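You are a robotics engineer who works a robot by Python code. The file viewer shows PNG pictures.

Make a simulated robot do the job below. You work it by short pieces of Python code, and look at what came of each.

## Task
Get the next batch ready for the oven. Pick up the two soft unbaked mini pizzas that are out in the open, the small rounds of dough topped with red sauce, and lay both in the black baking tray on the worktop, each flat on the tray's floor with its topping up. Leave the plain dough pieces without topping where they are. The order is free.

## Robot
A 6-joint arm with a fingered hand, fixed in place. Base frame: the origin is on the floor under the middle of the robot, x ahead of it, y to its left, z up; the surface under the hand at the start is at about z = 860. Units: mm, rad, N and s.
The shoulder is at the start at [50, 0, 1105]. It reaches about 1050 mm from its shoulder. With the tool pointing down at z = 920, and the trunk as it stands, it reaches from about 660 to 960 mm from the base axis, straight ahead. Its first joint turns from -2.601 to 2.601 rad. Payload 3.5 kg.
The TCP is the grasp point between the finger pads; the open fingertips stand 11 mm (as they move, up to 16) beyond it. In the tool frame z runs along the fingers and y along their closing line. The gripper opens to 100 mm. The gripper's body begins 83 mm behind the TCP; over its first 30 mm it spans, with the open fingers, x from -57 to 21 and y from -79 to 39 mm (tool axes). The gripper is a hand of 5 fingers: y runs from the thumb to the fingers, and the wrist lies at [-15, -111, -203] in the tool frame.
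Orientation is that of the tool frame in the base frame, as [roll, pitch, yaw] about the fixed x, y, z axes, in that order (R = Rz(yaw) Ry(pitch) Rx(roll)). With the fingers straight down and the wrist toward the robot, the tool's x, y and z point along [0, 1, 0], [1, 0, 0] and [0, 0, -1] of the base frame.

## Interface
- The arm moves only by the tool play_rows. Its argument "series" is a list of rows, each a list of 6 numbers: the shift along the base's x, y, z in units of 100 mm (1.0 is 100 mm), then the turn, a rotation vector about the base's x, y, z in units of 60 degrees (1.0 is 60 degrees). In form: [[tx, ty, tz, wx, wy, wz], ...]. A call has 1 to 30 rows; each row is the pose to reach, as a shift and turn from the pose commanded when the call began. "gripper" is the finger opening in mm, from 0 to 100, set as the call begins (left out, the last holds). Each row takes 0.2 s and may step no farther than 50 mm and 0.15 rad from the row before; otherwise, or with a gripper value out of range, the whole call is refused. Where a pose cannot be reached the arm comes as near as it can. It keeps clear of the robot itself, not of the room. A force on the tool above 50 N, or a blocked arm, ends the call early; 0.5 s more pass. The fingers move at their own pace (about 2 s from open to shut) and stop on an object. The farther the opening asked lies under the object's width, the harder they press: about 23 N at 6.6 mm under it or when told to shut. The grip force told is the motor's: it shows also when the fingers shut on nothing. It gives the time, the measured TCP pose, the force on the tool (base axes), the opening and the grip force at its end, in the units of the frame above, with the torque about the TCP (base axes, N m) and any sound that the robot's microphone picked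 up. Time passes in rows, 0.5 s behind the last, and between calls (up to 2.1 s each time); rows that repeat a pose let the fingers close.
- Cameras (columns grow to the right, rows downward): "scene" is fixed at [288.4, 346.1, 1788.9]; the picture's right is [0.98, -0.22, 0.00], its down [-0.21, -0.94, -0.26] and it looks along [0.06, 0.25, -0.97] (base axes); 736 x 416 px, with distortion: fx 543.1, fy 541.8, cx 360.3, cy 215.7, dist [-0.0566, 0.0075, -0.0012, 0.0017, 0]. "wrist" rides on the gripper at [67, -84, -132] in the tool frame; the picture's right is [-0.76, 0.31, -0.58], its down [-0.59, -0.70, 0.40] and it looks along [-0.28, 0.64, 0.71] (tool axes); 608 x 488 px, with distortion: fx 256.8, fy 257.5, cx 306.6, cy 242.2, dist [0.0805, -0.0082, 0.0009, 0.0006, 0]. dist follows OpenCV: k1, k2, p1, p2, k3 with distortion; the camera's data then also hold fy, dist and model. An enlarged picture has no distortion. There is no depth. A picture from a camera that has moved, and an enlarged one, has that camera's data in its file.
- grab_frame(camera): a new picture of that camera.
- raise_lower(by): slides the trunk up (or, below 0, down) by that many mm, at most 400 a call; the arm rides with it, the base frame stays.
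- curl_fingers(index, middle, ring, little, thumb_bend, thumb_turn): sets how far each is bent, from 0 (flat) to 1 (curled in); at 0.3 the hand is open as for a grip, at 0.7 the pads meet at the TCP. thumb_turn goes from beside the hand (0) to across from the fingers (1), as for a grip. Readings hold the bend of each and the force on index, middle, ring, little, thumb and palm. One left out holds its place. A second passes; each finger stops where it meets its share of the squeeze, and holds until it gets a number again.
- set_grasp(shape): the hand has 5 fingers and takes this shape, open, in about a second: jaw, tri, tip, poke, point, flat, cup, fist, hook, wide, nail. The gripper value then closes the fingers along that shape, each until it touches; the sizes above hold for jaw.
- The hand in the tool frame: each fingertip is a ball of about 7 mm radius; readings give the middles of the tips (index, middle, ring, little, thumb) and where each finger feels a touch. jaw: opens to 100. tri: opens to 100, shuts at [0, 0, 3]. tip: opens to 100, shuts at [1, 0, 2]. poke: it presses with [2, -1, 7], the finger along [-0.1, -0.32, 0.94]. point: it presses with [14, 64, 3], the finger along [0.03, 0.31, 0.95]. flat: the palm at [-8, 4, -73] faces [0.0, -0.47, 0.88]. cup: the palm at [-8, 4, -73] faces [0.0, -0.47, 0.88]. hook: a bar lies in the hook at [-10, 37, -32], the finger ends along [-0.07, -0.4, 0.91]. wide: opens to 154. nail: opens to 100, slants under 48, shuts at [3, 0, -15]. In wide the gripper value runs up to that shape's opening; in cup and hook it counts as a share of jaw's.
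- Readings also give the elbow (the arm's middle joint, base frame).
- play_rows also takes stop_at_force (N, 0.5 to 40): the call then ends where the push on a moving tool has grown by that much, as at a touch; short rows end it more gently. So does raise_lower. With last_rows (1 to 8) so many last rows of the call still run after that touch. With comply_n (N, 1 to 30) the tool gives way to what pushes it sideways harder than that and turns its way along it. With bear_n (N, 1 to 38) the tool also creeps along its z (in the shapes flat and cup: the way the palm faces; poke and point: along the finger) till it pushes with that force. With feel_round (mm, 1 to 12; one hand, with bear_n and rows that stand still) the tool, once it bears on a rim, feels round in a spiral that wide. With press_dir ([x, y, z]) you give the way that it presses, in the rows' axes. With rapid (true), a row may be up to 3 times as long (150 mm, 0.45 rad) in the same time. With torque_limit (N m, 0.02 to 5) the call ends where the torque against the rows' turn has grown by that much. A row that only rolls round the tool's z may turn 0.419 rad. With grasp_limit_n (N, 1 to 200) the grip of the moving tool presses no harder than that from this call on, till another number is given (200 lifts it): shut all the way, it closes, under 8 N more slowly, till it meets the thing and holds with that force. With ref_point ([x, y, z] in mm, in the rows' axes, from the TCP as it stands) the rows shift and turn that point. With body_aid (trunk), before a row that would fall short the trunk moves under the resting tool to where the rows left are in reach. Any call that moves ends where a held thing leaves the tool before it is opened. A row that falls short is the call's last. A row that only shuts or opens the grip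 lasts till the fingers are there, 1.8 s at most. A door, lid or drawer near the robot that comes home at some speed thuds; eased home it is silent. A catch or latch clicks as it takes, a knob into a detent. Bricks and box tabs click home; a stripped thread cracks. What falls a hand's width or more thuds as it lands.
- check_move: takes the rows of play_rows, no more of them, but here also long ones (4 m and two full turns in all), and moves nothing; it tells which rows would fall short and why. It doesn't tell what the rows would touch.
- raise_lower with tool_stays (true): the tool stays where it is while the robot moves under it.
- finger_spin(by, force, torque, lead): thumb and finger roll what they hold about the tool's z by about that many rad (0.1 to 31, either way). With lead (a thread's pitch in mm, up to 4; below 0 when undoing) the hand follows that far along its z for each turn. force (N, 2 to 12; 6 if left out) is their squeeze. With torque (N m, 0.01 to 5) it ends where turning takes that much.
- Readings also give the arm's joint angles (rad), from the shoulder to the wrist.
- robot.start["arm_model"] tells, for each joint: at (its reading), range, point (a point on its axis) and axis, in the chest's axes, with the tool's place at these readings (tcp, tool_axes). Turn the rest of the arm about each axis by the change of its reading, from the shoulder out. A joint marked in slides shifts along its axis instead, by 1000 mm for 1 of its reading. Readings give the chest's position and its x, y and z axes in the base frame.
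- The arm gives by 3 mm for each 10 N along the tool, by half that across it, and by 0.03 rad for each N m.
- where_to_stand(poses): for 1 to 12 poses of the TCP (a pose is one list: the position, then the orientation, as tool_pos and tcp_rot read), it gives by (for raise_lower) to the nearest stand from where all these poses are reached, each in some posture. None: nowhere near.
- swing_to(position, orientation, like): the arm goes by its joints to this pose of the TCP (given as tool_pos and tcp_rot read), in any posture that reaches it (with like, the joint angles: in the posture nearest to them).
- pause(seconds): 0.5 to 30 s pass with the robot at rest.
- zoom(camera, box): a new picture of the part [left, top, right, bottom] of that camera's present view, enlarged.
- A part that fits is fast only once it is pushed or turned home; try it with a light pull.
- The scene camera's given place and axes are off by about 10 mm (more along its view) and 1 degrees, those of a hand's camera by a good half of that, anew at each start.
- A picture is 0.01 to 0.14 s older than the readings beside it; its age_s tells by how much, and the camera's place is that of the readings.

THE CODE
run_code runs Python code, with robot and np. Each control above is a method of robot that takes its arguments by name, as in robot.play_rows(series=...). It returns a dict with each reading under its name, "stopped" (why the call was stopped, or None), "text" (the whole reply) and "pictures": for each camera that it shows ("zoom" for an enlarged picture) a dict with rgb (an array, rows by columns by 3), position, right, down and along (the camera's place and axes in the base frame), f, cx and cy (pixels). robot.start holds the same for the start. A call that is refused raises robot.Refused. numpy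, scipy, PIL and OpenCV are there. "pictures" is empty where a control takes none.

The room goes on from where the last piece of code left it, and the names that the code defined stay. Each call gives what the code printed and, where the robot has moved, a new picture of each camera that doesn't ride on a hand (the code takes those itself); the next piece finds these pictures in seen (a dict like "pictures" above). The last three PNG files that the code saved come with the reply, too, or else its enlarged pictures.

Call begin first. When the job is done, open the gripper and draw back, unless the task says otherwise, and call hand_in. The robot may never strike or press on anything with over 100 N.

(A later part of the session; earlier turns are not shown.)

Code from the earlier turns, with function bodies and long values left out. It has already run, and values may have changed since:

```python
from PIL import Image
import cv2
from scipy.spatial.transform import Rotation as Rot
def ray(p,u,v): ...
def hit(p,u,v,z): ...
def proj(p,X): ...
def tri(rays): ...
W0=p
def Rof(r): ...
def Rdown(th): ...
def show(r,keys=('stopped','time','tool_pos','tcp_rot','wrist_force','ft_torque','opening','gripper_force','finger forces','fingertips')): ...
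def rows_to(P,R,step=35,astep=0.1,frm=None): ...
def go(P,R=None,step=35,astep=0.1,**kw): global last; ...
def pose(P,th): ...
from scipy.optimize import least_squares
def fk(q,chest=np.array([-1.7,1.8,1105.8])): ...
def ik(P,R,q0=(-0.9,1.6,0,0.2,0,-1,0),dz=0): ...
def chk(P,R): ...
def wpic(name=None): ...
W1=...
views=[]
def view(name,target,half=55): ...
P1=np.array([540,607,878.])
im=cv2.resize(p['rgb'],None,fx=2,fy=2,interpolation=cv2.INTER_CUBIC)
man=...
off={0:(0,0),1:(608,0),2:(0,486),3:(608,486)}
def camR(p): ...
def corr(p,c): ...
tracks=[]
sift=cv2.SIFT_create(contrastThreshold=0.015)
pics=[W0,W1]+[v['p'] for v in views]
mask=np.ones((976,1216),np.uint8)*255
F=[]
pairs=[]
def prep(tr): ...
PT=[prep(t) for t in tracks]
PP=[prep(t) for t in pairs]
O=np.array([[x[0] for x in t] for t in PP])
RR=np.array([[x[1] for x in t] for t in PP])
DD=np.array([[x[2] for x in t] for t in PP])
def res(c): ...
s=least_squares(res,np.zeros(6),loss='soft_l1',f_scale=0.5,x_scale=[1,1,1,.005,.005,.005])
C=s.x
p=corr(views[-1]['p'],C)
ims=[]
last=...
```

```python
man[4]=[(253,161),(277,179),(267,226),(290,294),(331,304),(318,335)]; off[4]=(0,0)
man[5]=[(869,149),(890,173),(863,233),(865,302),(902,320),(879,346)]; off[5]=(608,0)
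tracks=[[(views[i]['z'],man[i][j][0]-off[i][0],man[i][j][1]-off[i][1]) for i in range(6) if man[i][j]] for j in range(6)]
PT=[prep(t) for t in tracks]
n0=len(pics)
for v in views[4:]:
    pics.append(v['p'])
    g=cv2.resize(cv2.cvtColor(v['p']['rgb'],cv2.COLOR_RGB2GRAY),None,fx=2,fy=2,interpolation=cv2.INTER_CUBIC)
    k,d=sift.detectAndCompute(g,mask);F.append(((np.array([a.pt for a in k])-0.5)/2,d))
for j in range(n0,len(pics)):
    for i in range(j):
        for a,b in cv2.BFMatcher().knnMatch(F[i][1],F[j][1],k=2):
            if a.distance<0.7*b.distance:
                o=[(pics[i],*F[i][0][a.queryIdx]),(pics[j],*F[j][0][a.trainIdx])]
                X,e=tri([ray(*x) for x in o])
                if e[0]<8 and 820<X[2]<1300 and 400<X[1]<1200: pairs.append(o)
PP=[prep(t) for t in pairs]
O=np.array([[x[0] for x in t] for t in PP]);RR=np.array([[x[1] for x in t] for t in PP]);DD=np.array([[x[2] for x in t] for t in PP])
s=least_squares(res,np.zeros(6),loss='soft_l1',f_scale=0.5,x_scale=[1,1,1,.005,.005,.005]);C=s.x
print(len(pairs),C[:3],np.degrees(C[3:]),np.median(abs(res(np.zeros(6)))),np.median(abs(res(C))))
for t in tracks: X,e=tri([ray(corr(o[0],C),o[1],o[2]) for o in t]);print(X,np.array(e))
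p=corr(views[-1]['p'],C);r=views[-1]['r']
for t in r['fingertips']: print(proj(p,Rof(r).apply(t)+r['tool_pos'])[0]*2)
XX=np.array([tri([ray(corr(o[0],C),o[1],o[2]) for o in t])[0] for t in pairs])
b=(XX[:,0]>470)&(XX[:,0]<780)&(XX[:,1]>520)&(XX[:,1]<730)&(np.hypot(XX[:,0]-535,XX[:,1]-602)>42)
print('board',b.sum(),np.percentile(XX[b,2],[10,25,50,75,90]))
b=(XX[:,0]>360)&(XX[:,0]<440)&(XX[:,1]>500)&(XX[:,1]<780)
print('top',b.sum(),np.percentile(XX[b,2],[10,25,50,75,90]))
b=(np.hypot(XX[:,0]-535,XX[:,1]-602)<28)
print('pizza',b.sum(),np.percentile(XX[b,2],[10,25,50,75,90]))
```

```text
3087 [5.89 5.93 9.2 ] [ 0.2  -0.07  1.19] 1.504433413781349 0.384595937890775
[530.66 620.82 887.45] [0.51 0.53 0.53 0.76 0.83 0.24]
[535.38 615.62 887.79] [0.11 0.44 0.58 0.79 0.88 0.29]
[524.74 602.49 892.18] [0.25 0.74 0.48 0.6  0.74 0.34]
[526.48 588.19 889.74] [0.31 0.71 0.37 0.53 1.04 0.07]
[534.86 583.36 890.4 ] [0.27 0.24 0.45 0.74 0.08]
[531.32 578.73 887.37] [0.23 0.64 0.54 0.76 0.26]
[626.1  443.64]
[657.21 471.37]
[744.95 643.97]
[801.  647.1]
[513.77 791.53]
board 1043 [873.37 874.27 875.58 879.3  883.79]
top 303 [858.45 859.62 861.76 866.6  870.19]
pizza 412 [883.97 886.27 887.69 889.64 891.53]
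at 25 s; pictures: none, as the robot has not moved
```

```python
def outline(z,guess):
    im=z['rgb'].astype(float); c=proj(z,guess)[0]
    g=cv2.GaussianBlur(im[...,1],(0,0),1.0)
    m=((g>95)|((im[...,0]-im[...,1])>55)).astype(np.uint8)
    m=cv2.morphologyEx(m,cv2.MORPH_OPEN,np.ones((5,5),np.uint8))
    m=cv2.morphologyEx(m,cv2.MORPH_CLOSE,np.ones((9,9),np.uint8))
    cs,_=cv2.findContours(m,cv2.RETR_EXTERNAL,cv2.CHAIN_APPROX_NONE)
    cs=[k for k in cs if cv2.pointPolygonTest(k,(float(c[0]),float(c[1])),False)>0]
    return cs[0][:,0].astype(float)
ang=np.linspace(0,2*np.pi,90,endpoint=False)
def model(x):
    cx,cy,r,z0,z1=x
    return np.vstack([np.c_[cx+r*np.cos(ang),cy+r*np.sin(ang),np.full(90,zz)] for zz in (z0,z1)])
def fitp(zs,guess,fixz=None):
    cons=[outline(z,guess)[::8] for z in zs]
    def f(x):
        if fixz: x=np.r_[x,fixz]
        r=[]
        for z,cn in zip(zs,cons):
            h=cv2.convexHull(proj(z,model(x)).astype(np.float32))
            r+=[cv2.pointPolygonTest(h,(float(a),float(b)),True) for a,b in cn]
        return np.array(r)
    x0=np.r_[guess[:2],33,876,883] if not fixz else np.r_[guess[:2],33]
    s=least_squares(f,x0,loss='cauchy',f_scale=2,diff_step=None,jac=lambda x:np.stack([(f(x+e*.1)-f(x-e*.1))/.2 for e in np.eye(len(x))],1))
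    x=np.r_[s.x,fixz] if fixz else s.x
    ims=[]
    for z,cn in zip(zs,cons):
        im=z['rgb'].copy()
        for k in (0,1): cv2.polylines(im,[proj(z,model(x))[k*90:k*90+90].round().astype(np.int32)],True,(0,255,255*k),1)
        for a in cn: cv2.circle(im,(int(a[0]),int(a[1])),1,(255,0,255),-1)
        ims.append(im)
    return x,np.median(abs(s.fun)),ims
zs=[corr(views[i]['z'],C) for i in (0,1,3,5)]
x1,e,ims=fitp(zs,np.array([538,601,883.]));print(x1,e)
Image.fromarray(np.vstack([np.hstack(ims[:2]),np.hstack(ims[2:])])).save('m.png')
```

```text
[537.4  600.89  33.18 880.64 880.64] 2.1488402699237983
at 25 s; pictures: m.png
```

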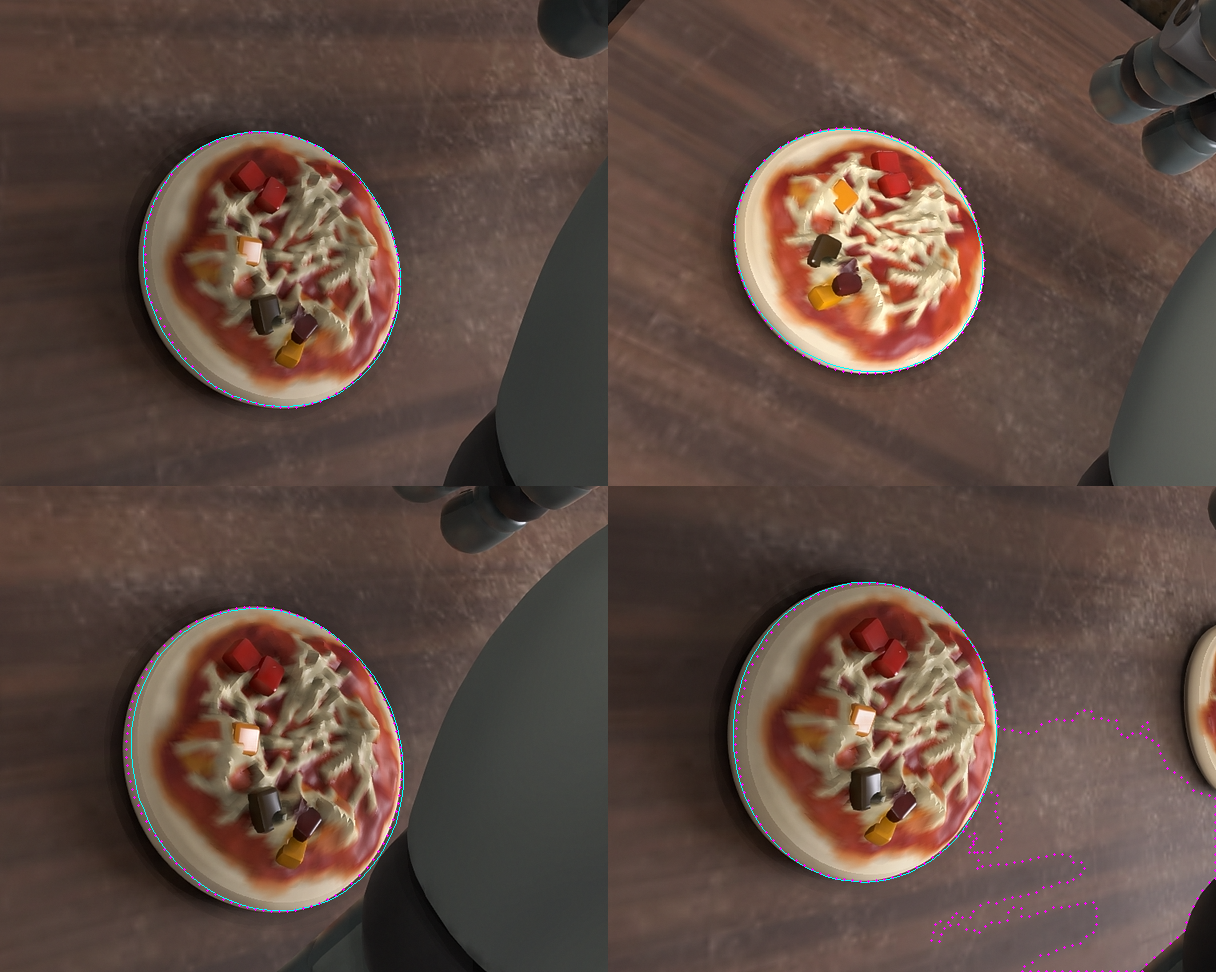

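```python
c1=np.array([537.0,600.7])
go([*c1,915],Rdown(50),gripper=88)
go([*c1,897],Rdown(50),step=8)
last=robot.pause(seconds=0.5);show(last)
def ovl(name,extra=None):
    z=robot.zoom(camera='wrist',box=[190,180,410,440])['pictures']['zoom'];zc=corr(z,C);im=z['rgb'].copy()
    for t in [last['fingertips'][i] for i in (0,1,4)]:
        X=Rof(last).apply(t)+last['tool_pos']; uv=proj(zc,X)[0]; d=(X-zc['position'])@zc['along']
        cv2.circle(im,(int(uv[0]),int(uv[1])),int(7*z['f']/d),(0,255,0),1)
    if extra is not None: cv2.polylines(im,[proj(zc,extra).round().astype(np.int32)],True,(0,255,255),1)
    Image.fromarray(im).resize((im.shape[1]*3//2,im.shape[0]*3//2),Image.LANCZOS).save(name); return zc
ovl('g.png',model([*c1,33.2,880,880])[:90])
```

```text
stopped=None | time=26.3 | tool_pos=[536.8, 603.5, 917.2] | tcp_rot=[-3.14, -0.005, 2.445] | wrist_force=[-0.4, 0.3, 0.3] | ft_torque=[0.01, -0.03, 0.01] | opening=78.1 | gripper_force=0.1 | finger forces=[0.0, 0.0, 0.0, 0.0, 0.0, 0.1] | fingertips=[[9.3, 47.8, 2.3], [-8.7, 48.6, 4.1], [-24.4, -16.4, -42.7], [-32.6, -15.8, -49.7], [0.2, -45.4, 4.8]]
stopped=None | time=27.6 | tool_pos=[537.5, 598.7, 894.8] | tcp_rot=[3.138, 0.003, 2.445] | wrist_force=[-0.1, -0.2, -0.4] | ft_torque=[-0.03, 0.01, 0.02] | opening=88.2 | gripper_force=0.1 | finger forces=[0.0, 0.1, 0.0, 0.0, 0.0, 0.0] | fingertips=[[9.2, 50.9, 2.1], [-9.1, 51.1, 4.3], [-24.3, -15.6, -40.9], [-33.2, -15.9, -49.1], [-0.1, -52.4, 3.2]]
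stopped=None | time=28.1 | tool_pos=[537.3, 598.4, 895.1] | tcp_rot=[3.138, 0.003, 2.445] | wrist_force=[-0.3, 0.9, 0.1] | ft_torque=[0.03, -0.01, 0.0] | opening=88.2 | gripper_force=0.1 | finger forces=[0.0, 0.0, 0.0, 0.0, 0.1, 0.0] | fingertips=[[9.2, 50.9, 2.1], [-9.1, 51.1, 4.3], [-24.3, -15.6, -40.9], [-33.2, -15.9, -49.1], [-0.1, -52.4, 3.2]]
at 28 s; pictures: scene, g.png
```

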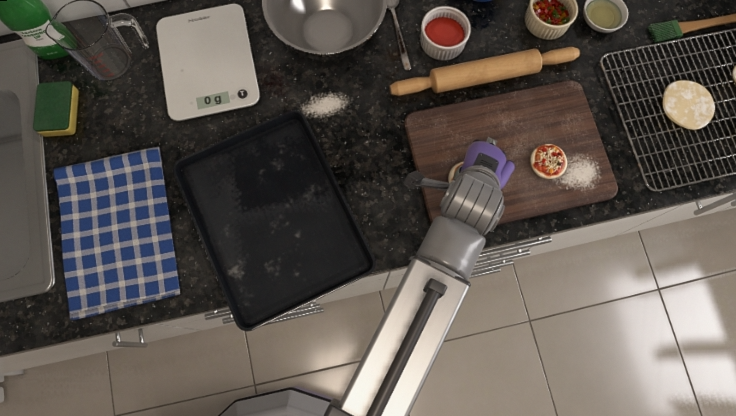

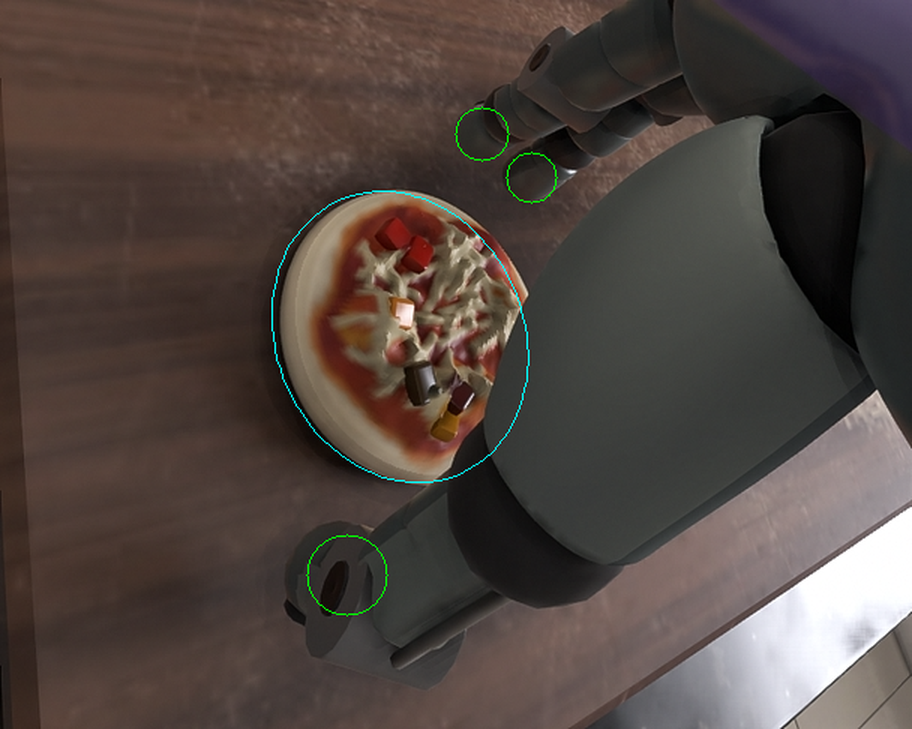

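```python
go([537.5,600.7,892],None,step=2)
go([537.5,600.7,878],None,step=1.0,stop_at_force=2.0)
print(last['text'])
last=robot.pause(seconds=0.5);show(last)
ovl('g.png',model([*c1,33.2,880,880])[:90])
```

```text
stopped=None | time=29.0 | tool_pos=[537.4, 602.0, 891.9] | tcp_rot=[3.138, 0.003, 2.445] | wrist_force=[-0.2, 0.1, -0.7] | ft_torque=[0.02, -0.04, 0.0] | opening=88.2 | gripper_force=0.0 | finger forces=[0.0, 0.2, 0.0, 0.0, 0.0, 0.1] | fingertips=[[9.2, 50.9, 2.1], [-9.1, 51.1, 4.3], [-24.3, -15.6, -40.9], [-33.2, -15.9, -49.1], [-0.1, -52.4, 3.2]]
stopped=stopped in row 7: the force on the tool changed by as much as was asked; the commanded pose now lies on the row's line, as far along as the tool got | time=30.8 | tool_pos=[536.5, 601.1, 887.8] | tcp_rot=[3.138, 0.003, 2.445] | wrist_force=[0.7, -0.2, 0.5] | ft_torque=[-0.03, 0.04, 0.0] | opening=88.2 | gripper_force=0.1 | finger forces=[0.0, 0.1, 0.0, 0.1, 0.6, 0.1] | fingertips=[[9.2, 50.9, 2.1], [-9.1, 51.1, 4.3], [-24.3, -15.6, -40.9], [-33.2, -15.9, -49.1], [-0.1, -52.4, 3.2]]
time: 30.8
tool_pos: [536.5, 601.1, 887.8]
tcp_rot: [3.138, 0.003, 2.445]
wrist_force: [0.7, -0.2, 0.5]
ft_torque: [-0.03, 0.04, 0.0]
opening: 88.2
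gripper_force: 0.1
shape: tri
bend: [0.35, 0.35, 0.94, 0.96, 0.35, 0.98]
finger forces: [0.0, 0.1, 0.0, 0.1, 0.6, 0.1]
fingertips: [[9.2, 50.9, 2.1], [-9.1, 51.1, 4.3], [-24.3, -15.6, -40.9], [-33.2, -15.9, -49.1], [-0.1, -52.4, 3.2]]
touch: [-, -, -, -, [4.6, -56.9, 10.6]]
joint angles: [-0.869, 1.55, 0.0, 0.18, 0.0, -0.901, -0.005]
elbow: [410.4, 428.8, 1093.4]
joints allow a turn about the tool's z of: [1.92, -1.745]
trunk travel left (down, up): [-600.0, 110.0]
chest position: [-0.0, 2.8, 1104.4]
chest axes: [[1.0, 0.0, -0.0004], [0.0, 1.0, -0.0019], [0.0004, 0.0019, 1.0]]
stopped in row 7: the force on the tool changed by as much as was asked; the commanded pose now lies on the row's line, as far along as the tool got
stopped=None | time=31.3 | tool_pos=[536.5, 601.1, 887.8] | tcp_rot=[3.138, 0.003, 2.445] | wrist_force=[1.0, 0.8, 0.7] | ft_torque=[-0.01, 0.03, 0.02] | opening=88.2 | gripper_force=0.0 | finger forces=[0.0, 0.1, 0.0, 0.1, 0.5, 0.0] | fingertips=[[9.2, 50.9, 2.1], [-9.1, 51.1, 4.3], [-24.3, -15.6, -40.9], [-33.2, -15.9, -49.1], [-0.1, -52.4, 3.2]]
at 31 s; pictures: scene, g.png
```

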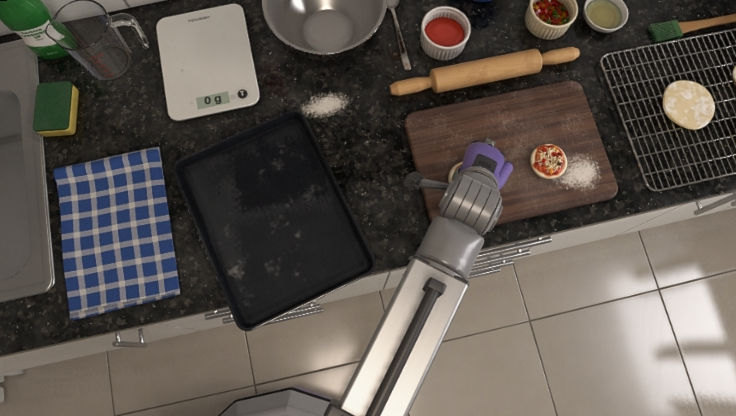

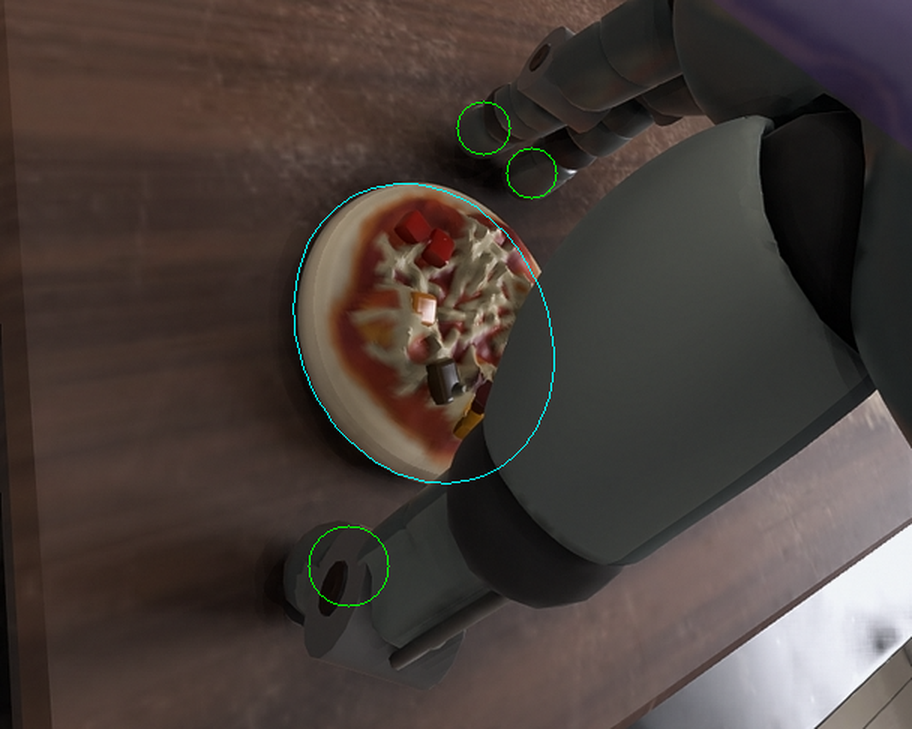

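```python
def rel(d,n=1,hold=0,**kw):
    global last
    rows=[[float(x)*i/n/100 for x in d]+[0,0,0] for i in range(1,n+1)];rows+=[rows[-1]]*hold
    last=robot.play_rows(series=rows,**kw);show(last);print('   touch',last.get('touch'), last.get('sound',''));return last
rel([0.5,0,1.0],1,1)
rel([0,0,0],1,8,gripper=50,grasp_limit_n=3)
last=robot.pause(seconds=1);print(last['text'])
ovl('g.png')
```

```text
stopped=None | time=31.9 | tool_pos=[536.5, 599.0, 888.6] | tcp_rot=[3.138, 0.003, 2.445] | wrist_force=[0.0, -0.3, 0.4] | ft_torque=[-0.01, 0.02, -0.02] | opening=88.2 | gripper_force=0.1 | finger forces=[0.0, 0.1, 0.0, 0.0, 0.0, 0.0] | fingertips=[[9.2, 50.9, 2.1], [-9.1, 51.1, 4.3], [-24.3, -15.6, -40.9], [-33.2, -15.9, -49.1], [-0.1, -52.4, 3.2]]
   touch None 
stopped=None | time=35.1 | tool_pos=[536.6, 599.1, 888.7] | tcp_rot=[3.138, 0.003, 2.445] | wrist_force=[-0.4, 0.0, 0.5] | ft_torque=[0.0, 0.0, -0.02] | opening=39.2 | gripper_force=0.4 | finger forces=[0.1, 0.0, 0.1, 0.0, 0.4, 0.0] | fingertips=[[9.6, 24.1, 4.5], [-8.0, 25.7, 4.9], [-24.2, -17.1, -43.2], [-32.8, -16.1, -51.0], [-0.5, -33.5, 3.7]]
   touch [None, None, None, None, [3.6, -36.1, 12.9]] 
time: 36.1
tool_pos: [536.6, 599.0, 888.7]
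tcp_rot: [3.138, 0.003, 2.445]
wrist_force: [0.2, 0.8, -0.3]
mean force: [-0.47, 0.02, -0.06]
ft_torque: [-0.02, -0.01, 0.03]
opening: 37.5
gripper_force: 0.6
shape: tri
bend: [0.56, 0.56, 0.95, 0.97, 0.53, 1.0]
finger forces: [0.0, 0.0, 0.0, 0.0, 0.0, 0.0]
fingertips: [[9.0, 23.9, 3.9], [-9.2, 24.0, 4.3], [-24.2, -17.1, -43.2], [-33.2, -15.9, -50.2], [0.5, -32.1, 2.5]]
joint angles: [-0.869, 1.552, 0.0, 0.178, 0.002, -0.901, -0.007]
elbow: [410.8, 427.6, 1097.7]
trunk travel left (down, up): [-600.0, 110.0]
chest position: [-0.0, 2.9, 1104.4]
chest axes: [[1.0, 0.0, -0.0004], [0.0, 1.0, -0.002], [0.0004, 0.002, 1.0]]
at 36 s; pictures: scene, g.png
```

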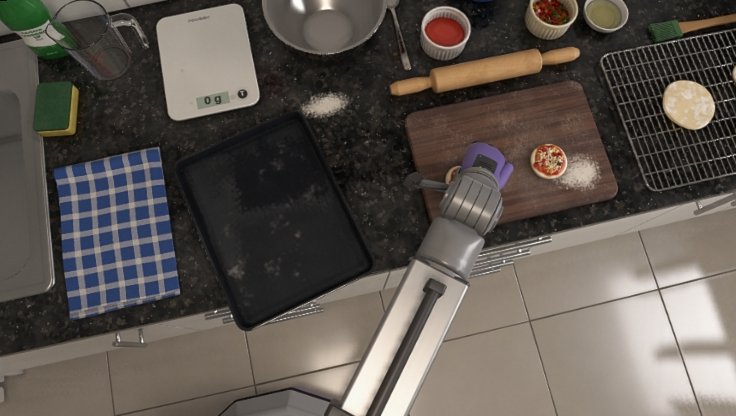

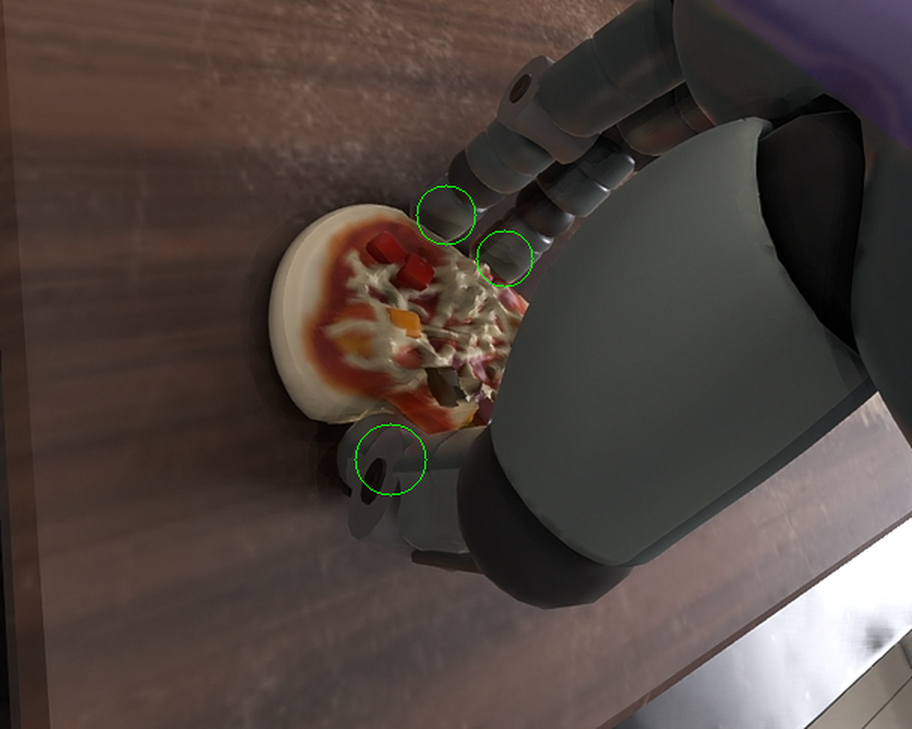

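```python
last=robot.pause(seconds=0.5);show(last);print(last.get('touch'))
z=robot.zoom(camera='wrist',box=[245,225,365,345])['pictures']['zoom'];Image.fromarray(z['rgb']).resize((z['rgb'].shape[1]*3//2,z['rgb'].shape[0]*3//2),Image.LANCZOS).save('g.png')
z=robot.zoom(camera='scene',box=[420,135,540,205])['pictures']['zoom'];Image.fromarray(z['rgb']).save('z0.png')
```

```text
stopped=None | time=36.6 | tool_pos=[536.6, 599.0, 888.7] | tcp_rot=[3.138, 0.003, 2.445] | wrist_force=[-0.2, 1.1, -0.7] | ft_torque=[0.01, -0.02, -0.01] | opening=37.5 | gripper_force=0.6 | finger forces=[0.0, 0.1, 0.0, 0.0, 0.1, 0.1] | fingertips=[[8.9, 22.3, 4.1], [-9.2, 24.0, 4.3], [-24.2, -17.1, -43.2], [-33.2, -15.9, -50.2], [0.5, -32.1, 2.5]]
None
at 37 s; pictures: scene, g.png, z0.png
```

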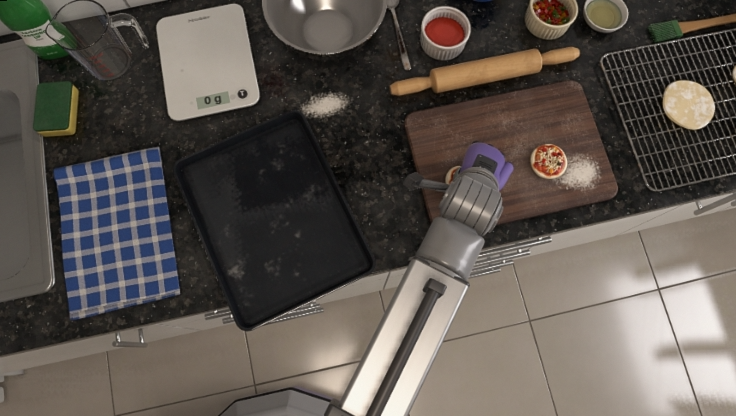

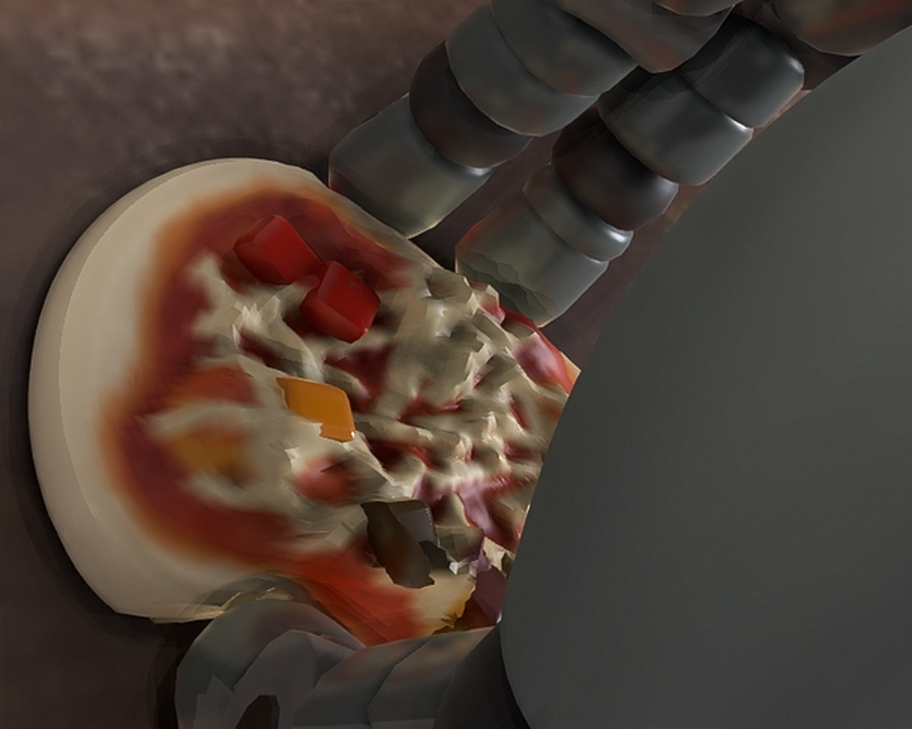

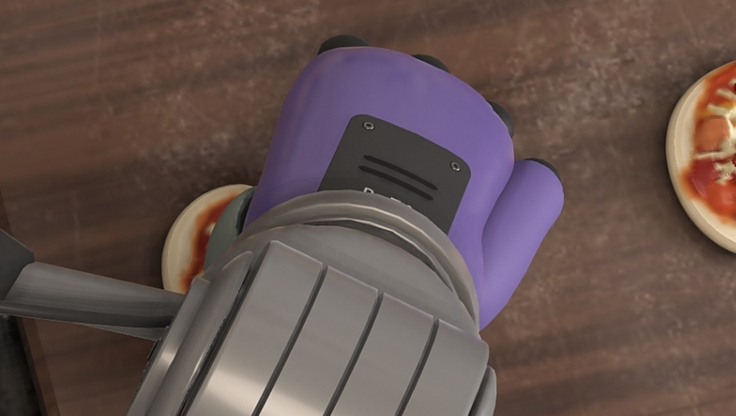

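```python
def zw(name,box=[215,195,395,375]):
    z=robot.zoom(camera='wrist',box=box)['pictures']['zoom'];Image.fromarray(z['rgb']).resize((z['rgb'].shape[1]*3//2,z['rgb'].shape[0]*3//2),Image.LANCZOS).save(name);return corr(z,C)
rel([0,0,18],6,2)
zw('g.png')
z=robot.zoom(camera='scene',box=[420,135,540,205])['pictures']['zoom'];Image.fromarray(z['rgb']).save('z0.png')
```

```text
stopped=None | time=38.3 | tool_pos=[537.3, 601.0, 905.7] | tcp_rot=[3.138, 0.003, 2.445] | wrist_force=[0.3, 0.4, 0.0] | ft_torque=[-0.03, 0.02, -0.02] | opening=32.6 | gripper_force=1.0 | finger forces=[0.1, 0.0, 0.0, 0.0, 0.1, 0.0] | fingertips=[[7.7, 18.6, 3.2], [-9.1, 19.9, 4.3], [-24.2, -17.1, -43.2], [-33.2, -15.9, -50.2], [-0.1, -29.9, 3.2]]
   touch None
at 38 s; pictures: scene, g.png, z0.png
```

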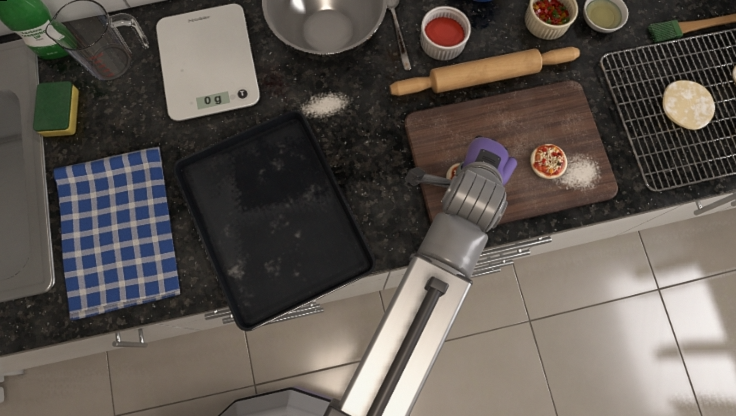

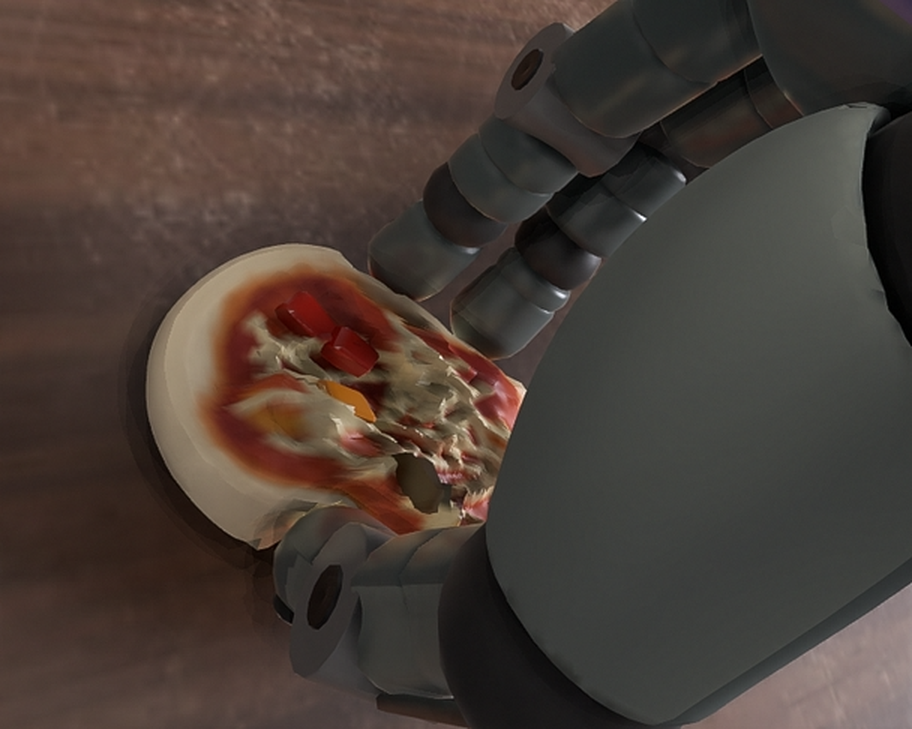

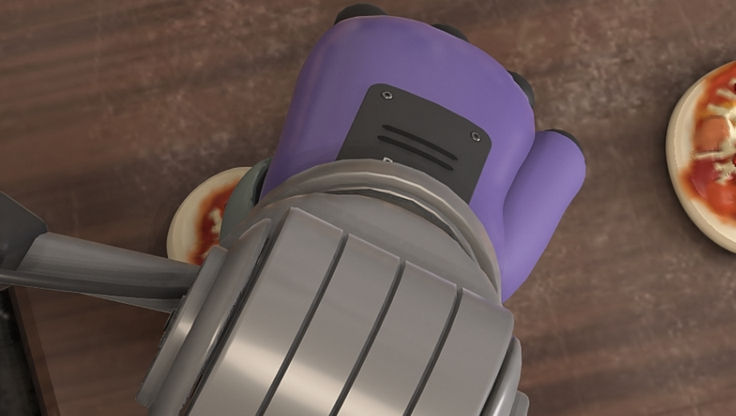

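```python
rel([0,0,0],1,1,grasp_limit_n=1)
print(last['bend'])
rel([0,0,12],4,1)
print(last['bend'])
zw('g.png')
wpic('w.png');
```

```text
stopped=stopped in row 2: the held thing left the tool; the commanded pose is now the measured one | time=39.4 | tool_pos=[537.3, 600.9, 905.8] | tcp_rot=[3.138, 0.003, 2.445] | wrist_force=[-0.9, 0.2, 0.2] | ft_torque=[0.0, 0.0, 0.0] | opening=50.4 | gripper_force=0.1 | finger forces=[0.0, 0.0, 0.1, 0.0, 0.0, 0.0] | fingertips=[[8.9, 30.6, 4.2], [-9.3, 31.5, 3.3], [-24.1, -16.3, -40.8], [-33.1, -16.0, -49.4], [0.1, -31.5, 2.8]]
   touch None 
[0.51, 0.51, 0.94, 0.96, 0.49, 1.0]
stopped=None | time=40.6 | tool_pos=[538.3, 603.0, 920.3] | tcp_rot=[3.138, 0.003, 2.445] | wrist_force=[0.0, 0.0, 0.5] | ft_torque=[0.0, -0.03, -0.01] | opening=51.2 | gripper_force=0.1 | finger forces=[0.0, 0.0, 0.0, 0.1, 0.1, 0.0] | fingertips=[[9.5, 32.1, 3.2], [-8.5, 31.4, 3.8], [-24.1, -16.3, -40.8], [-33.1, -16.0, -49.4], [-0.3, -33.1, 2.5]]
   touch None 
[0.5, 0.5, 0.94, 0.96, 0.49, 1.0]
at 41 s; pictures: scene, g.png, w.png
```

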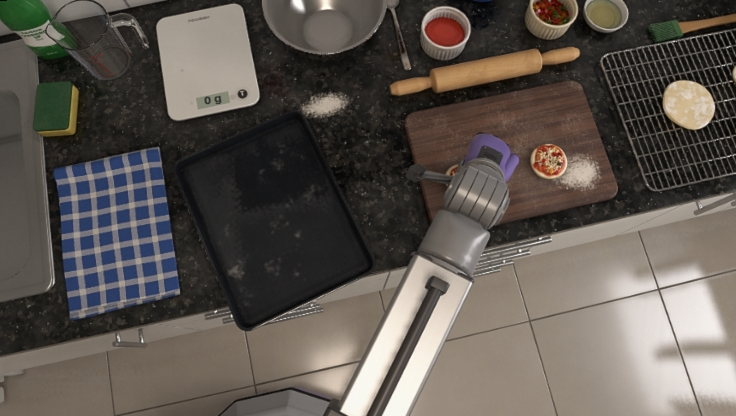

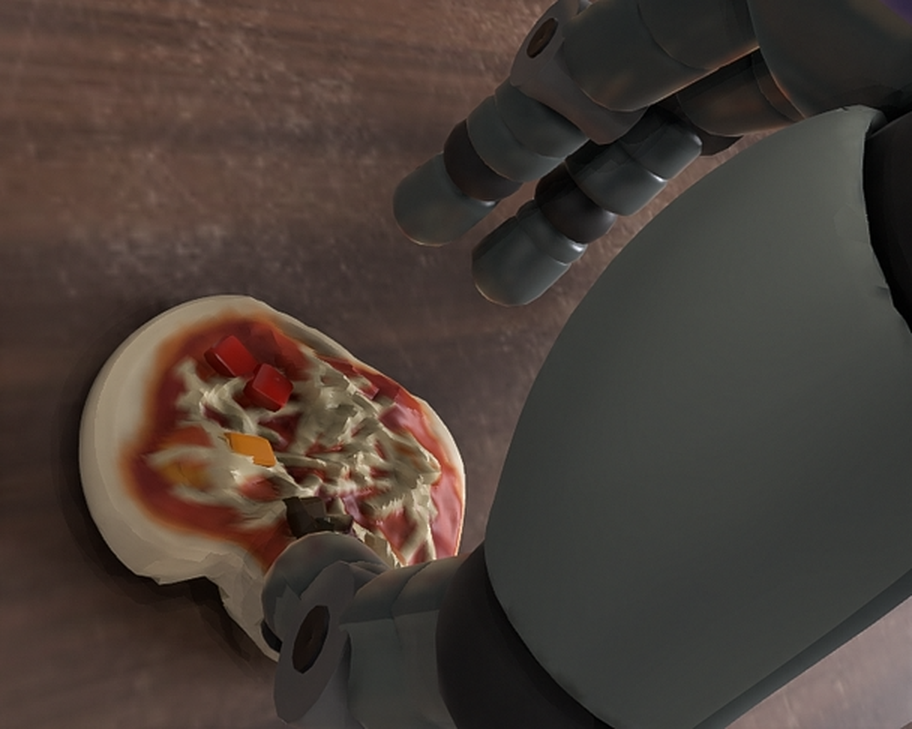

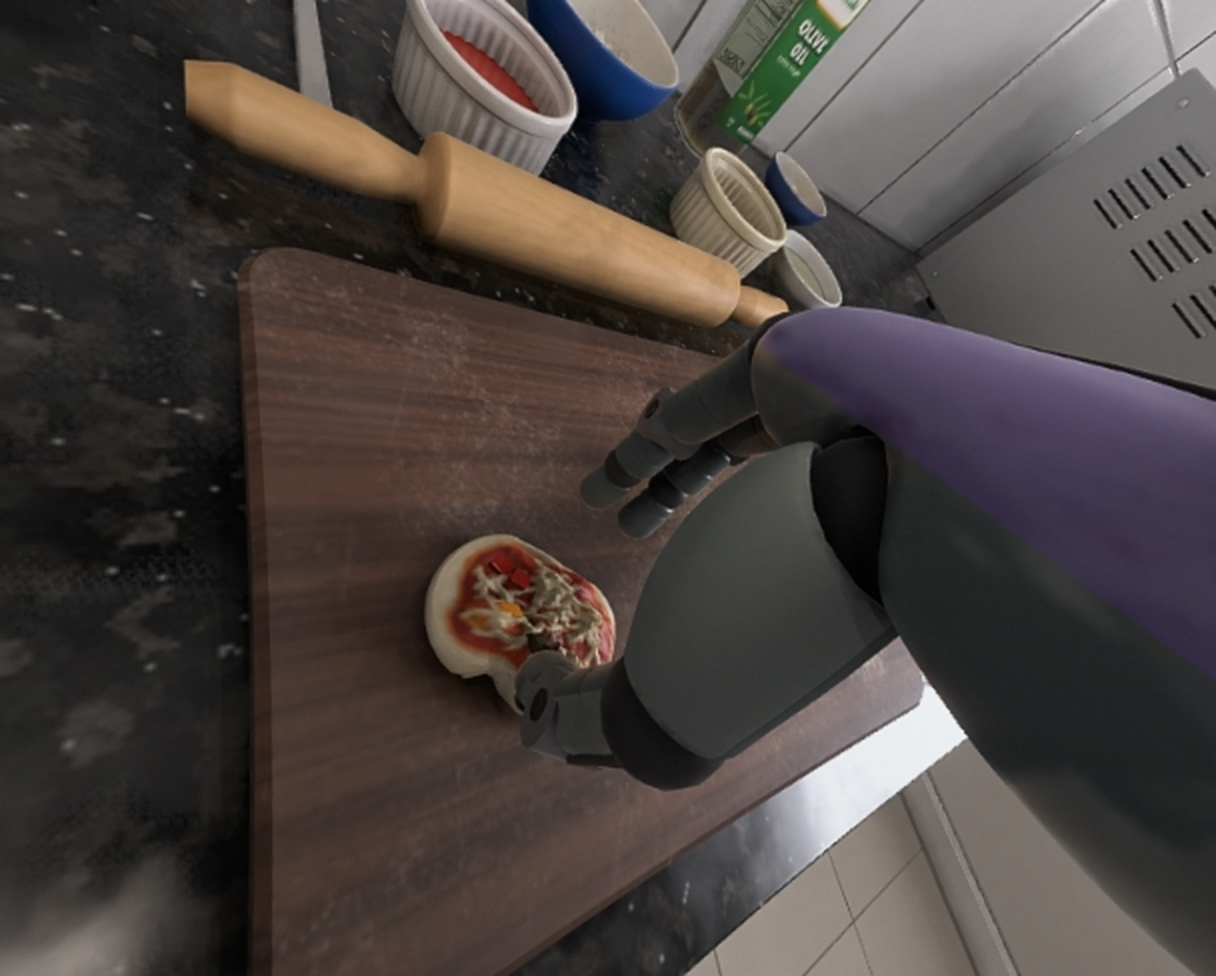

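```python
go([525,590,950],Rdown(50),gripper=90)
last=robot.pause(seconds=3)
ims=[view('g',[537,601,882],55)]
go([545,560,950],Rdown(85)); last=robot.pause(seconds=0.5)
ims.append(view('h',[537,601,882],55))
Image.fromarray(np.hstack(ims)).save('m.png')
go([600,560,960],Rdown(50)); last=robot.pause(seconds=0.5)
z=robot.zoom(camera='scene',box=[420,135,580,215])['pictures']['zoom'];Image.fromarray(z['rgb']).save('z0.png')
Image.fromarray(view('i',[537,601,882],55)).save('g.png')
```

```text
stopped=None | time=42.1 | tool_pos=[524.9, 588.4, 951.2] | tcp_rot=[3.138, 0.003, 2.445] | wrist_force=[-0.2, -0.8, -0.3] | ft_torque=[0.01, -0.04, 0.01] | opening=88.8 | gripper_force=0.0 | finger forces=[0.0, 0.0, 0.0, 0.0, 0.0, 0.0] | fingertips=[[9.3, 51.1, 1.5], [-9.2, 52.5, 3.6], [-24.1, -16.3, -40.8], [-33.1, -16.0, -49.4], [-0.8, -53.3, 2.9]]
stopped=None | time=47.5 | tool_pos=[545.4, 559.0, 946.9] | tcp_rot=[-3.14, -0.002, 3.054] | wrist_force=[-0.7, 0.2, -0.5] | ft_torque=[0.0, -0.02, 0.0] | opening=88.8 | gripper_force=0.1 | finger forces=[0.0, 0.0, 0.1, 0.1, 0.0, 0.0] | fingertips=[[9.3, 51.1, 1.5], [-9.2, 52.5, 3.6], [-24.1, -16.3, -40.8], [-33.1, -16.0, -49.4], [-0.8, -53.3, 2.9]]
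stopped=None | time=49.9 | tool_pos=[598.8, 561.6, 960.4] | tcp_rot=[-3.139, 0.0, 2.444] | wrist_force=[-0.1, -0.4, 0.2] | ft_torque=[-0.03, -0.04, 0.01] | opening=88.8 | gripper_force=0.1 | finger forces=[0.0, 0.0, 0.0, 0.0, 0.0, 0.0] | fingertips=[[9.3, 51.1, 1.5], [-9.2, 52.5, 3.6], [-24.1, -16.3, -40.8], [-33.1, -16.0, -49.4], [-0.8, -53.3, 2.9]]
at 50 s; pictures: scene, m.png, z0.png, g.png
```

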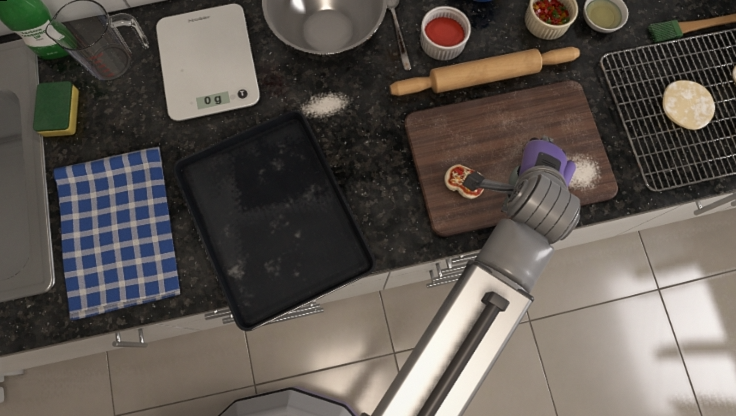

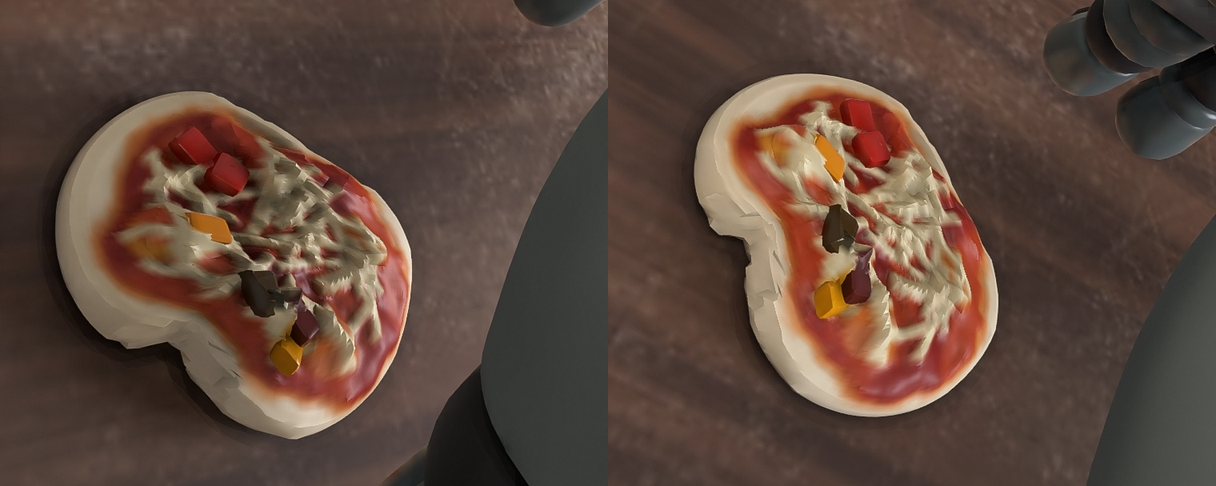

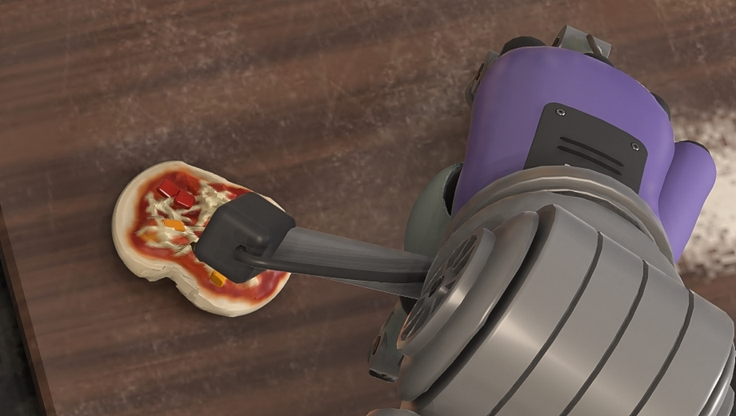

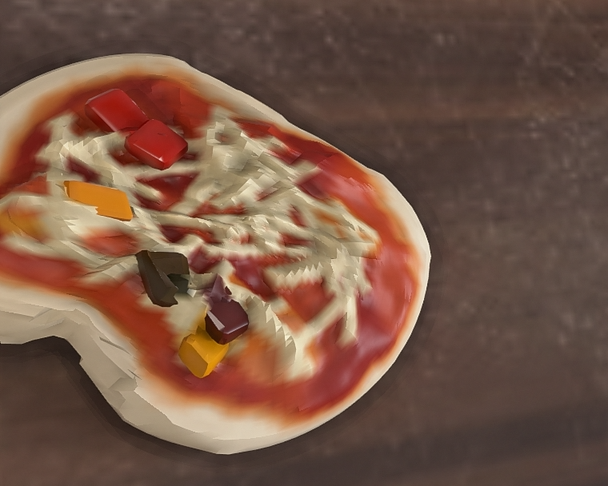

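```python
# put the camera's height right from the touch (board at 877)
tz=camR(views[-1]['p']).T@np.array([0,0,1.0]); C2=C.copy(); C2[:3]+=2.5*tz
def topdown(zc,cen,zpl,half=60,s=5):
    g=np.arange(-half*s,half*s)/s
    Xg,Yg=np.meshgrid(cen[0]+g,cen[1]-g)
    uv=proj(zc,np.c_[Xg.ravel(),Yg.ravel(),np.full(Xg.size,zpl)]).reshape(*Xg.shape,2).astype(np.float32)
    im=cv2.remap(zc['rgb'],uv[...,0],uv[...,1],cv2.INTER_CUBIC)
    for k in range(-half,half+1,10):
        a=int((k+half)*s);col=(0,255,0) if k==0 else (70,120,120)
        for b in range(0,2*half*s,10): 
            if a<2*half*s: im[a,b:b+2]=col;im[b:b+2,a]=col
    cv2.circle(im,(half*s,half*s),int(33.2*s),(0,255,255),1)
    return im
Image.fromarray(np.hstack([topdown(corr(views[i]['z'],C2),(533,598),883) for i in (-3,-2)])).save('m.png')
last=robot.set_grasp(shape='jaw');show(last,('opening','fingertips','bend'))
last=robot.play_rows(series=[[0]*6],grasp_limit_n=6)
for b in (0.32,0.36,0.40,0.44,0.48,0.52,0.3):
    last=robot.curl_fingers(index=b,middle=b,ring=b,thumb_bend=b);show(last,('time','opening','fingertips','bend'))
```

```text
opening=99.1 | fingertips=[[7.3, 54.2, 0.0], [-10.5, 57.5, 4.4], [-27.7, 47.3, 2.8], [-44.8, 44.2, -16.0], [-0.6, -58.2, 3.3]] | bend=[0.3, 0.3, 0.37, 0.42, 0.28, 0.98]
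time=52.5 | opening=94.5 | fingertips=[[6.0, 52.8, 1.0], [-11.3, 54.6, 4.4], [-28.5, 56.7, -0.5], [-43.2, 53.3, -19.4], [0.4, -55.3, 2.7]] | bend=[0.32, 0.32, 0.3, 0.31, 0.32, 0.98]
time=53.4 | opening=85.2 | fingertips=[[6.7, 49.0, 1.9], [-10.8, 49.7, 3.9], [-27.9, 59.6, -1.2], [-43.2, 53.3, -19.4], [1.6, -50.7, 2.6]] | bend=[0.36, 0.36, 0.29, 0.31, 0.36, 0.98]
time=54.3 | opening=74.7 | fingertips=[[6.2, 43.6, 3.2], [-10.9, 45.5, 4.0], [-27.9, 59.6, -1.2], [-43.2, 53.3, -19.4], [2.1, -45.5, 2.4]] | bend=[0.4, 0.4, 0.29, 0.31, 0.39, 0.98]
time=55.6 | opening=69.7 | fingertips=[[6.6, 40.0, 3.5], [-10.6, 39.3, 4.5], [-28.4, 53.8, 0.1], [-43.2, 53.3, -19.4], [1.7, -42.7, 3.4]] | bend=[0.42, 0.44, 0.34, 0.31, 0.41, 0.98]
time=56.6 | opening=67.9 | fingertips=[[5.9, 41.8, 3.7], [-10.4, 34.8, 3.9], [-27.4, 47.4, 1.8], [-43.2, 53.3, -19.4], [2.0, -40.9, 3.4]] | bend=[0.42, 0.48, 0.37, 0.31, 0.42, 0.98]
time=57.9 | opening=49.2 | fingertips=[[6.1, 29.6, 4.2], [-10.6, 30.3, 4.2], [-28.6, 44.5, 3.1], [-43.2, 53.3, -19.4], [3.0, -33.9, 3.0]] | bend=[0.52, 0.52, 0.4, 0.31, 0.46, 0.98]
time=59.2 | opening=88.6 | fingertips=[[5.1, 46.9, 2.1], [-10.8, 46.6, 5.0], [-26.9, 54.8, 1.6], [-43.2, 53.3, -19.4], [0.1, -56.5, 2.8]] | bend=[0.39, 0.38, 0.31, 0.31, 0.3, 0.98]
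at 59 s; pictures: scene, m.png
```

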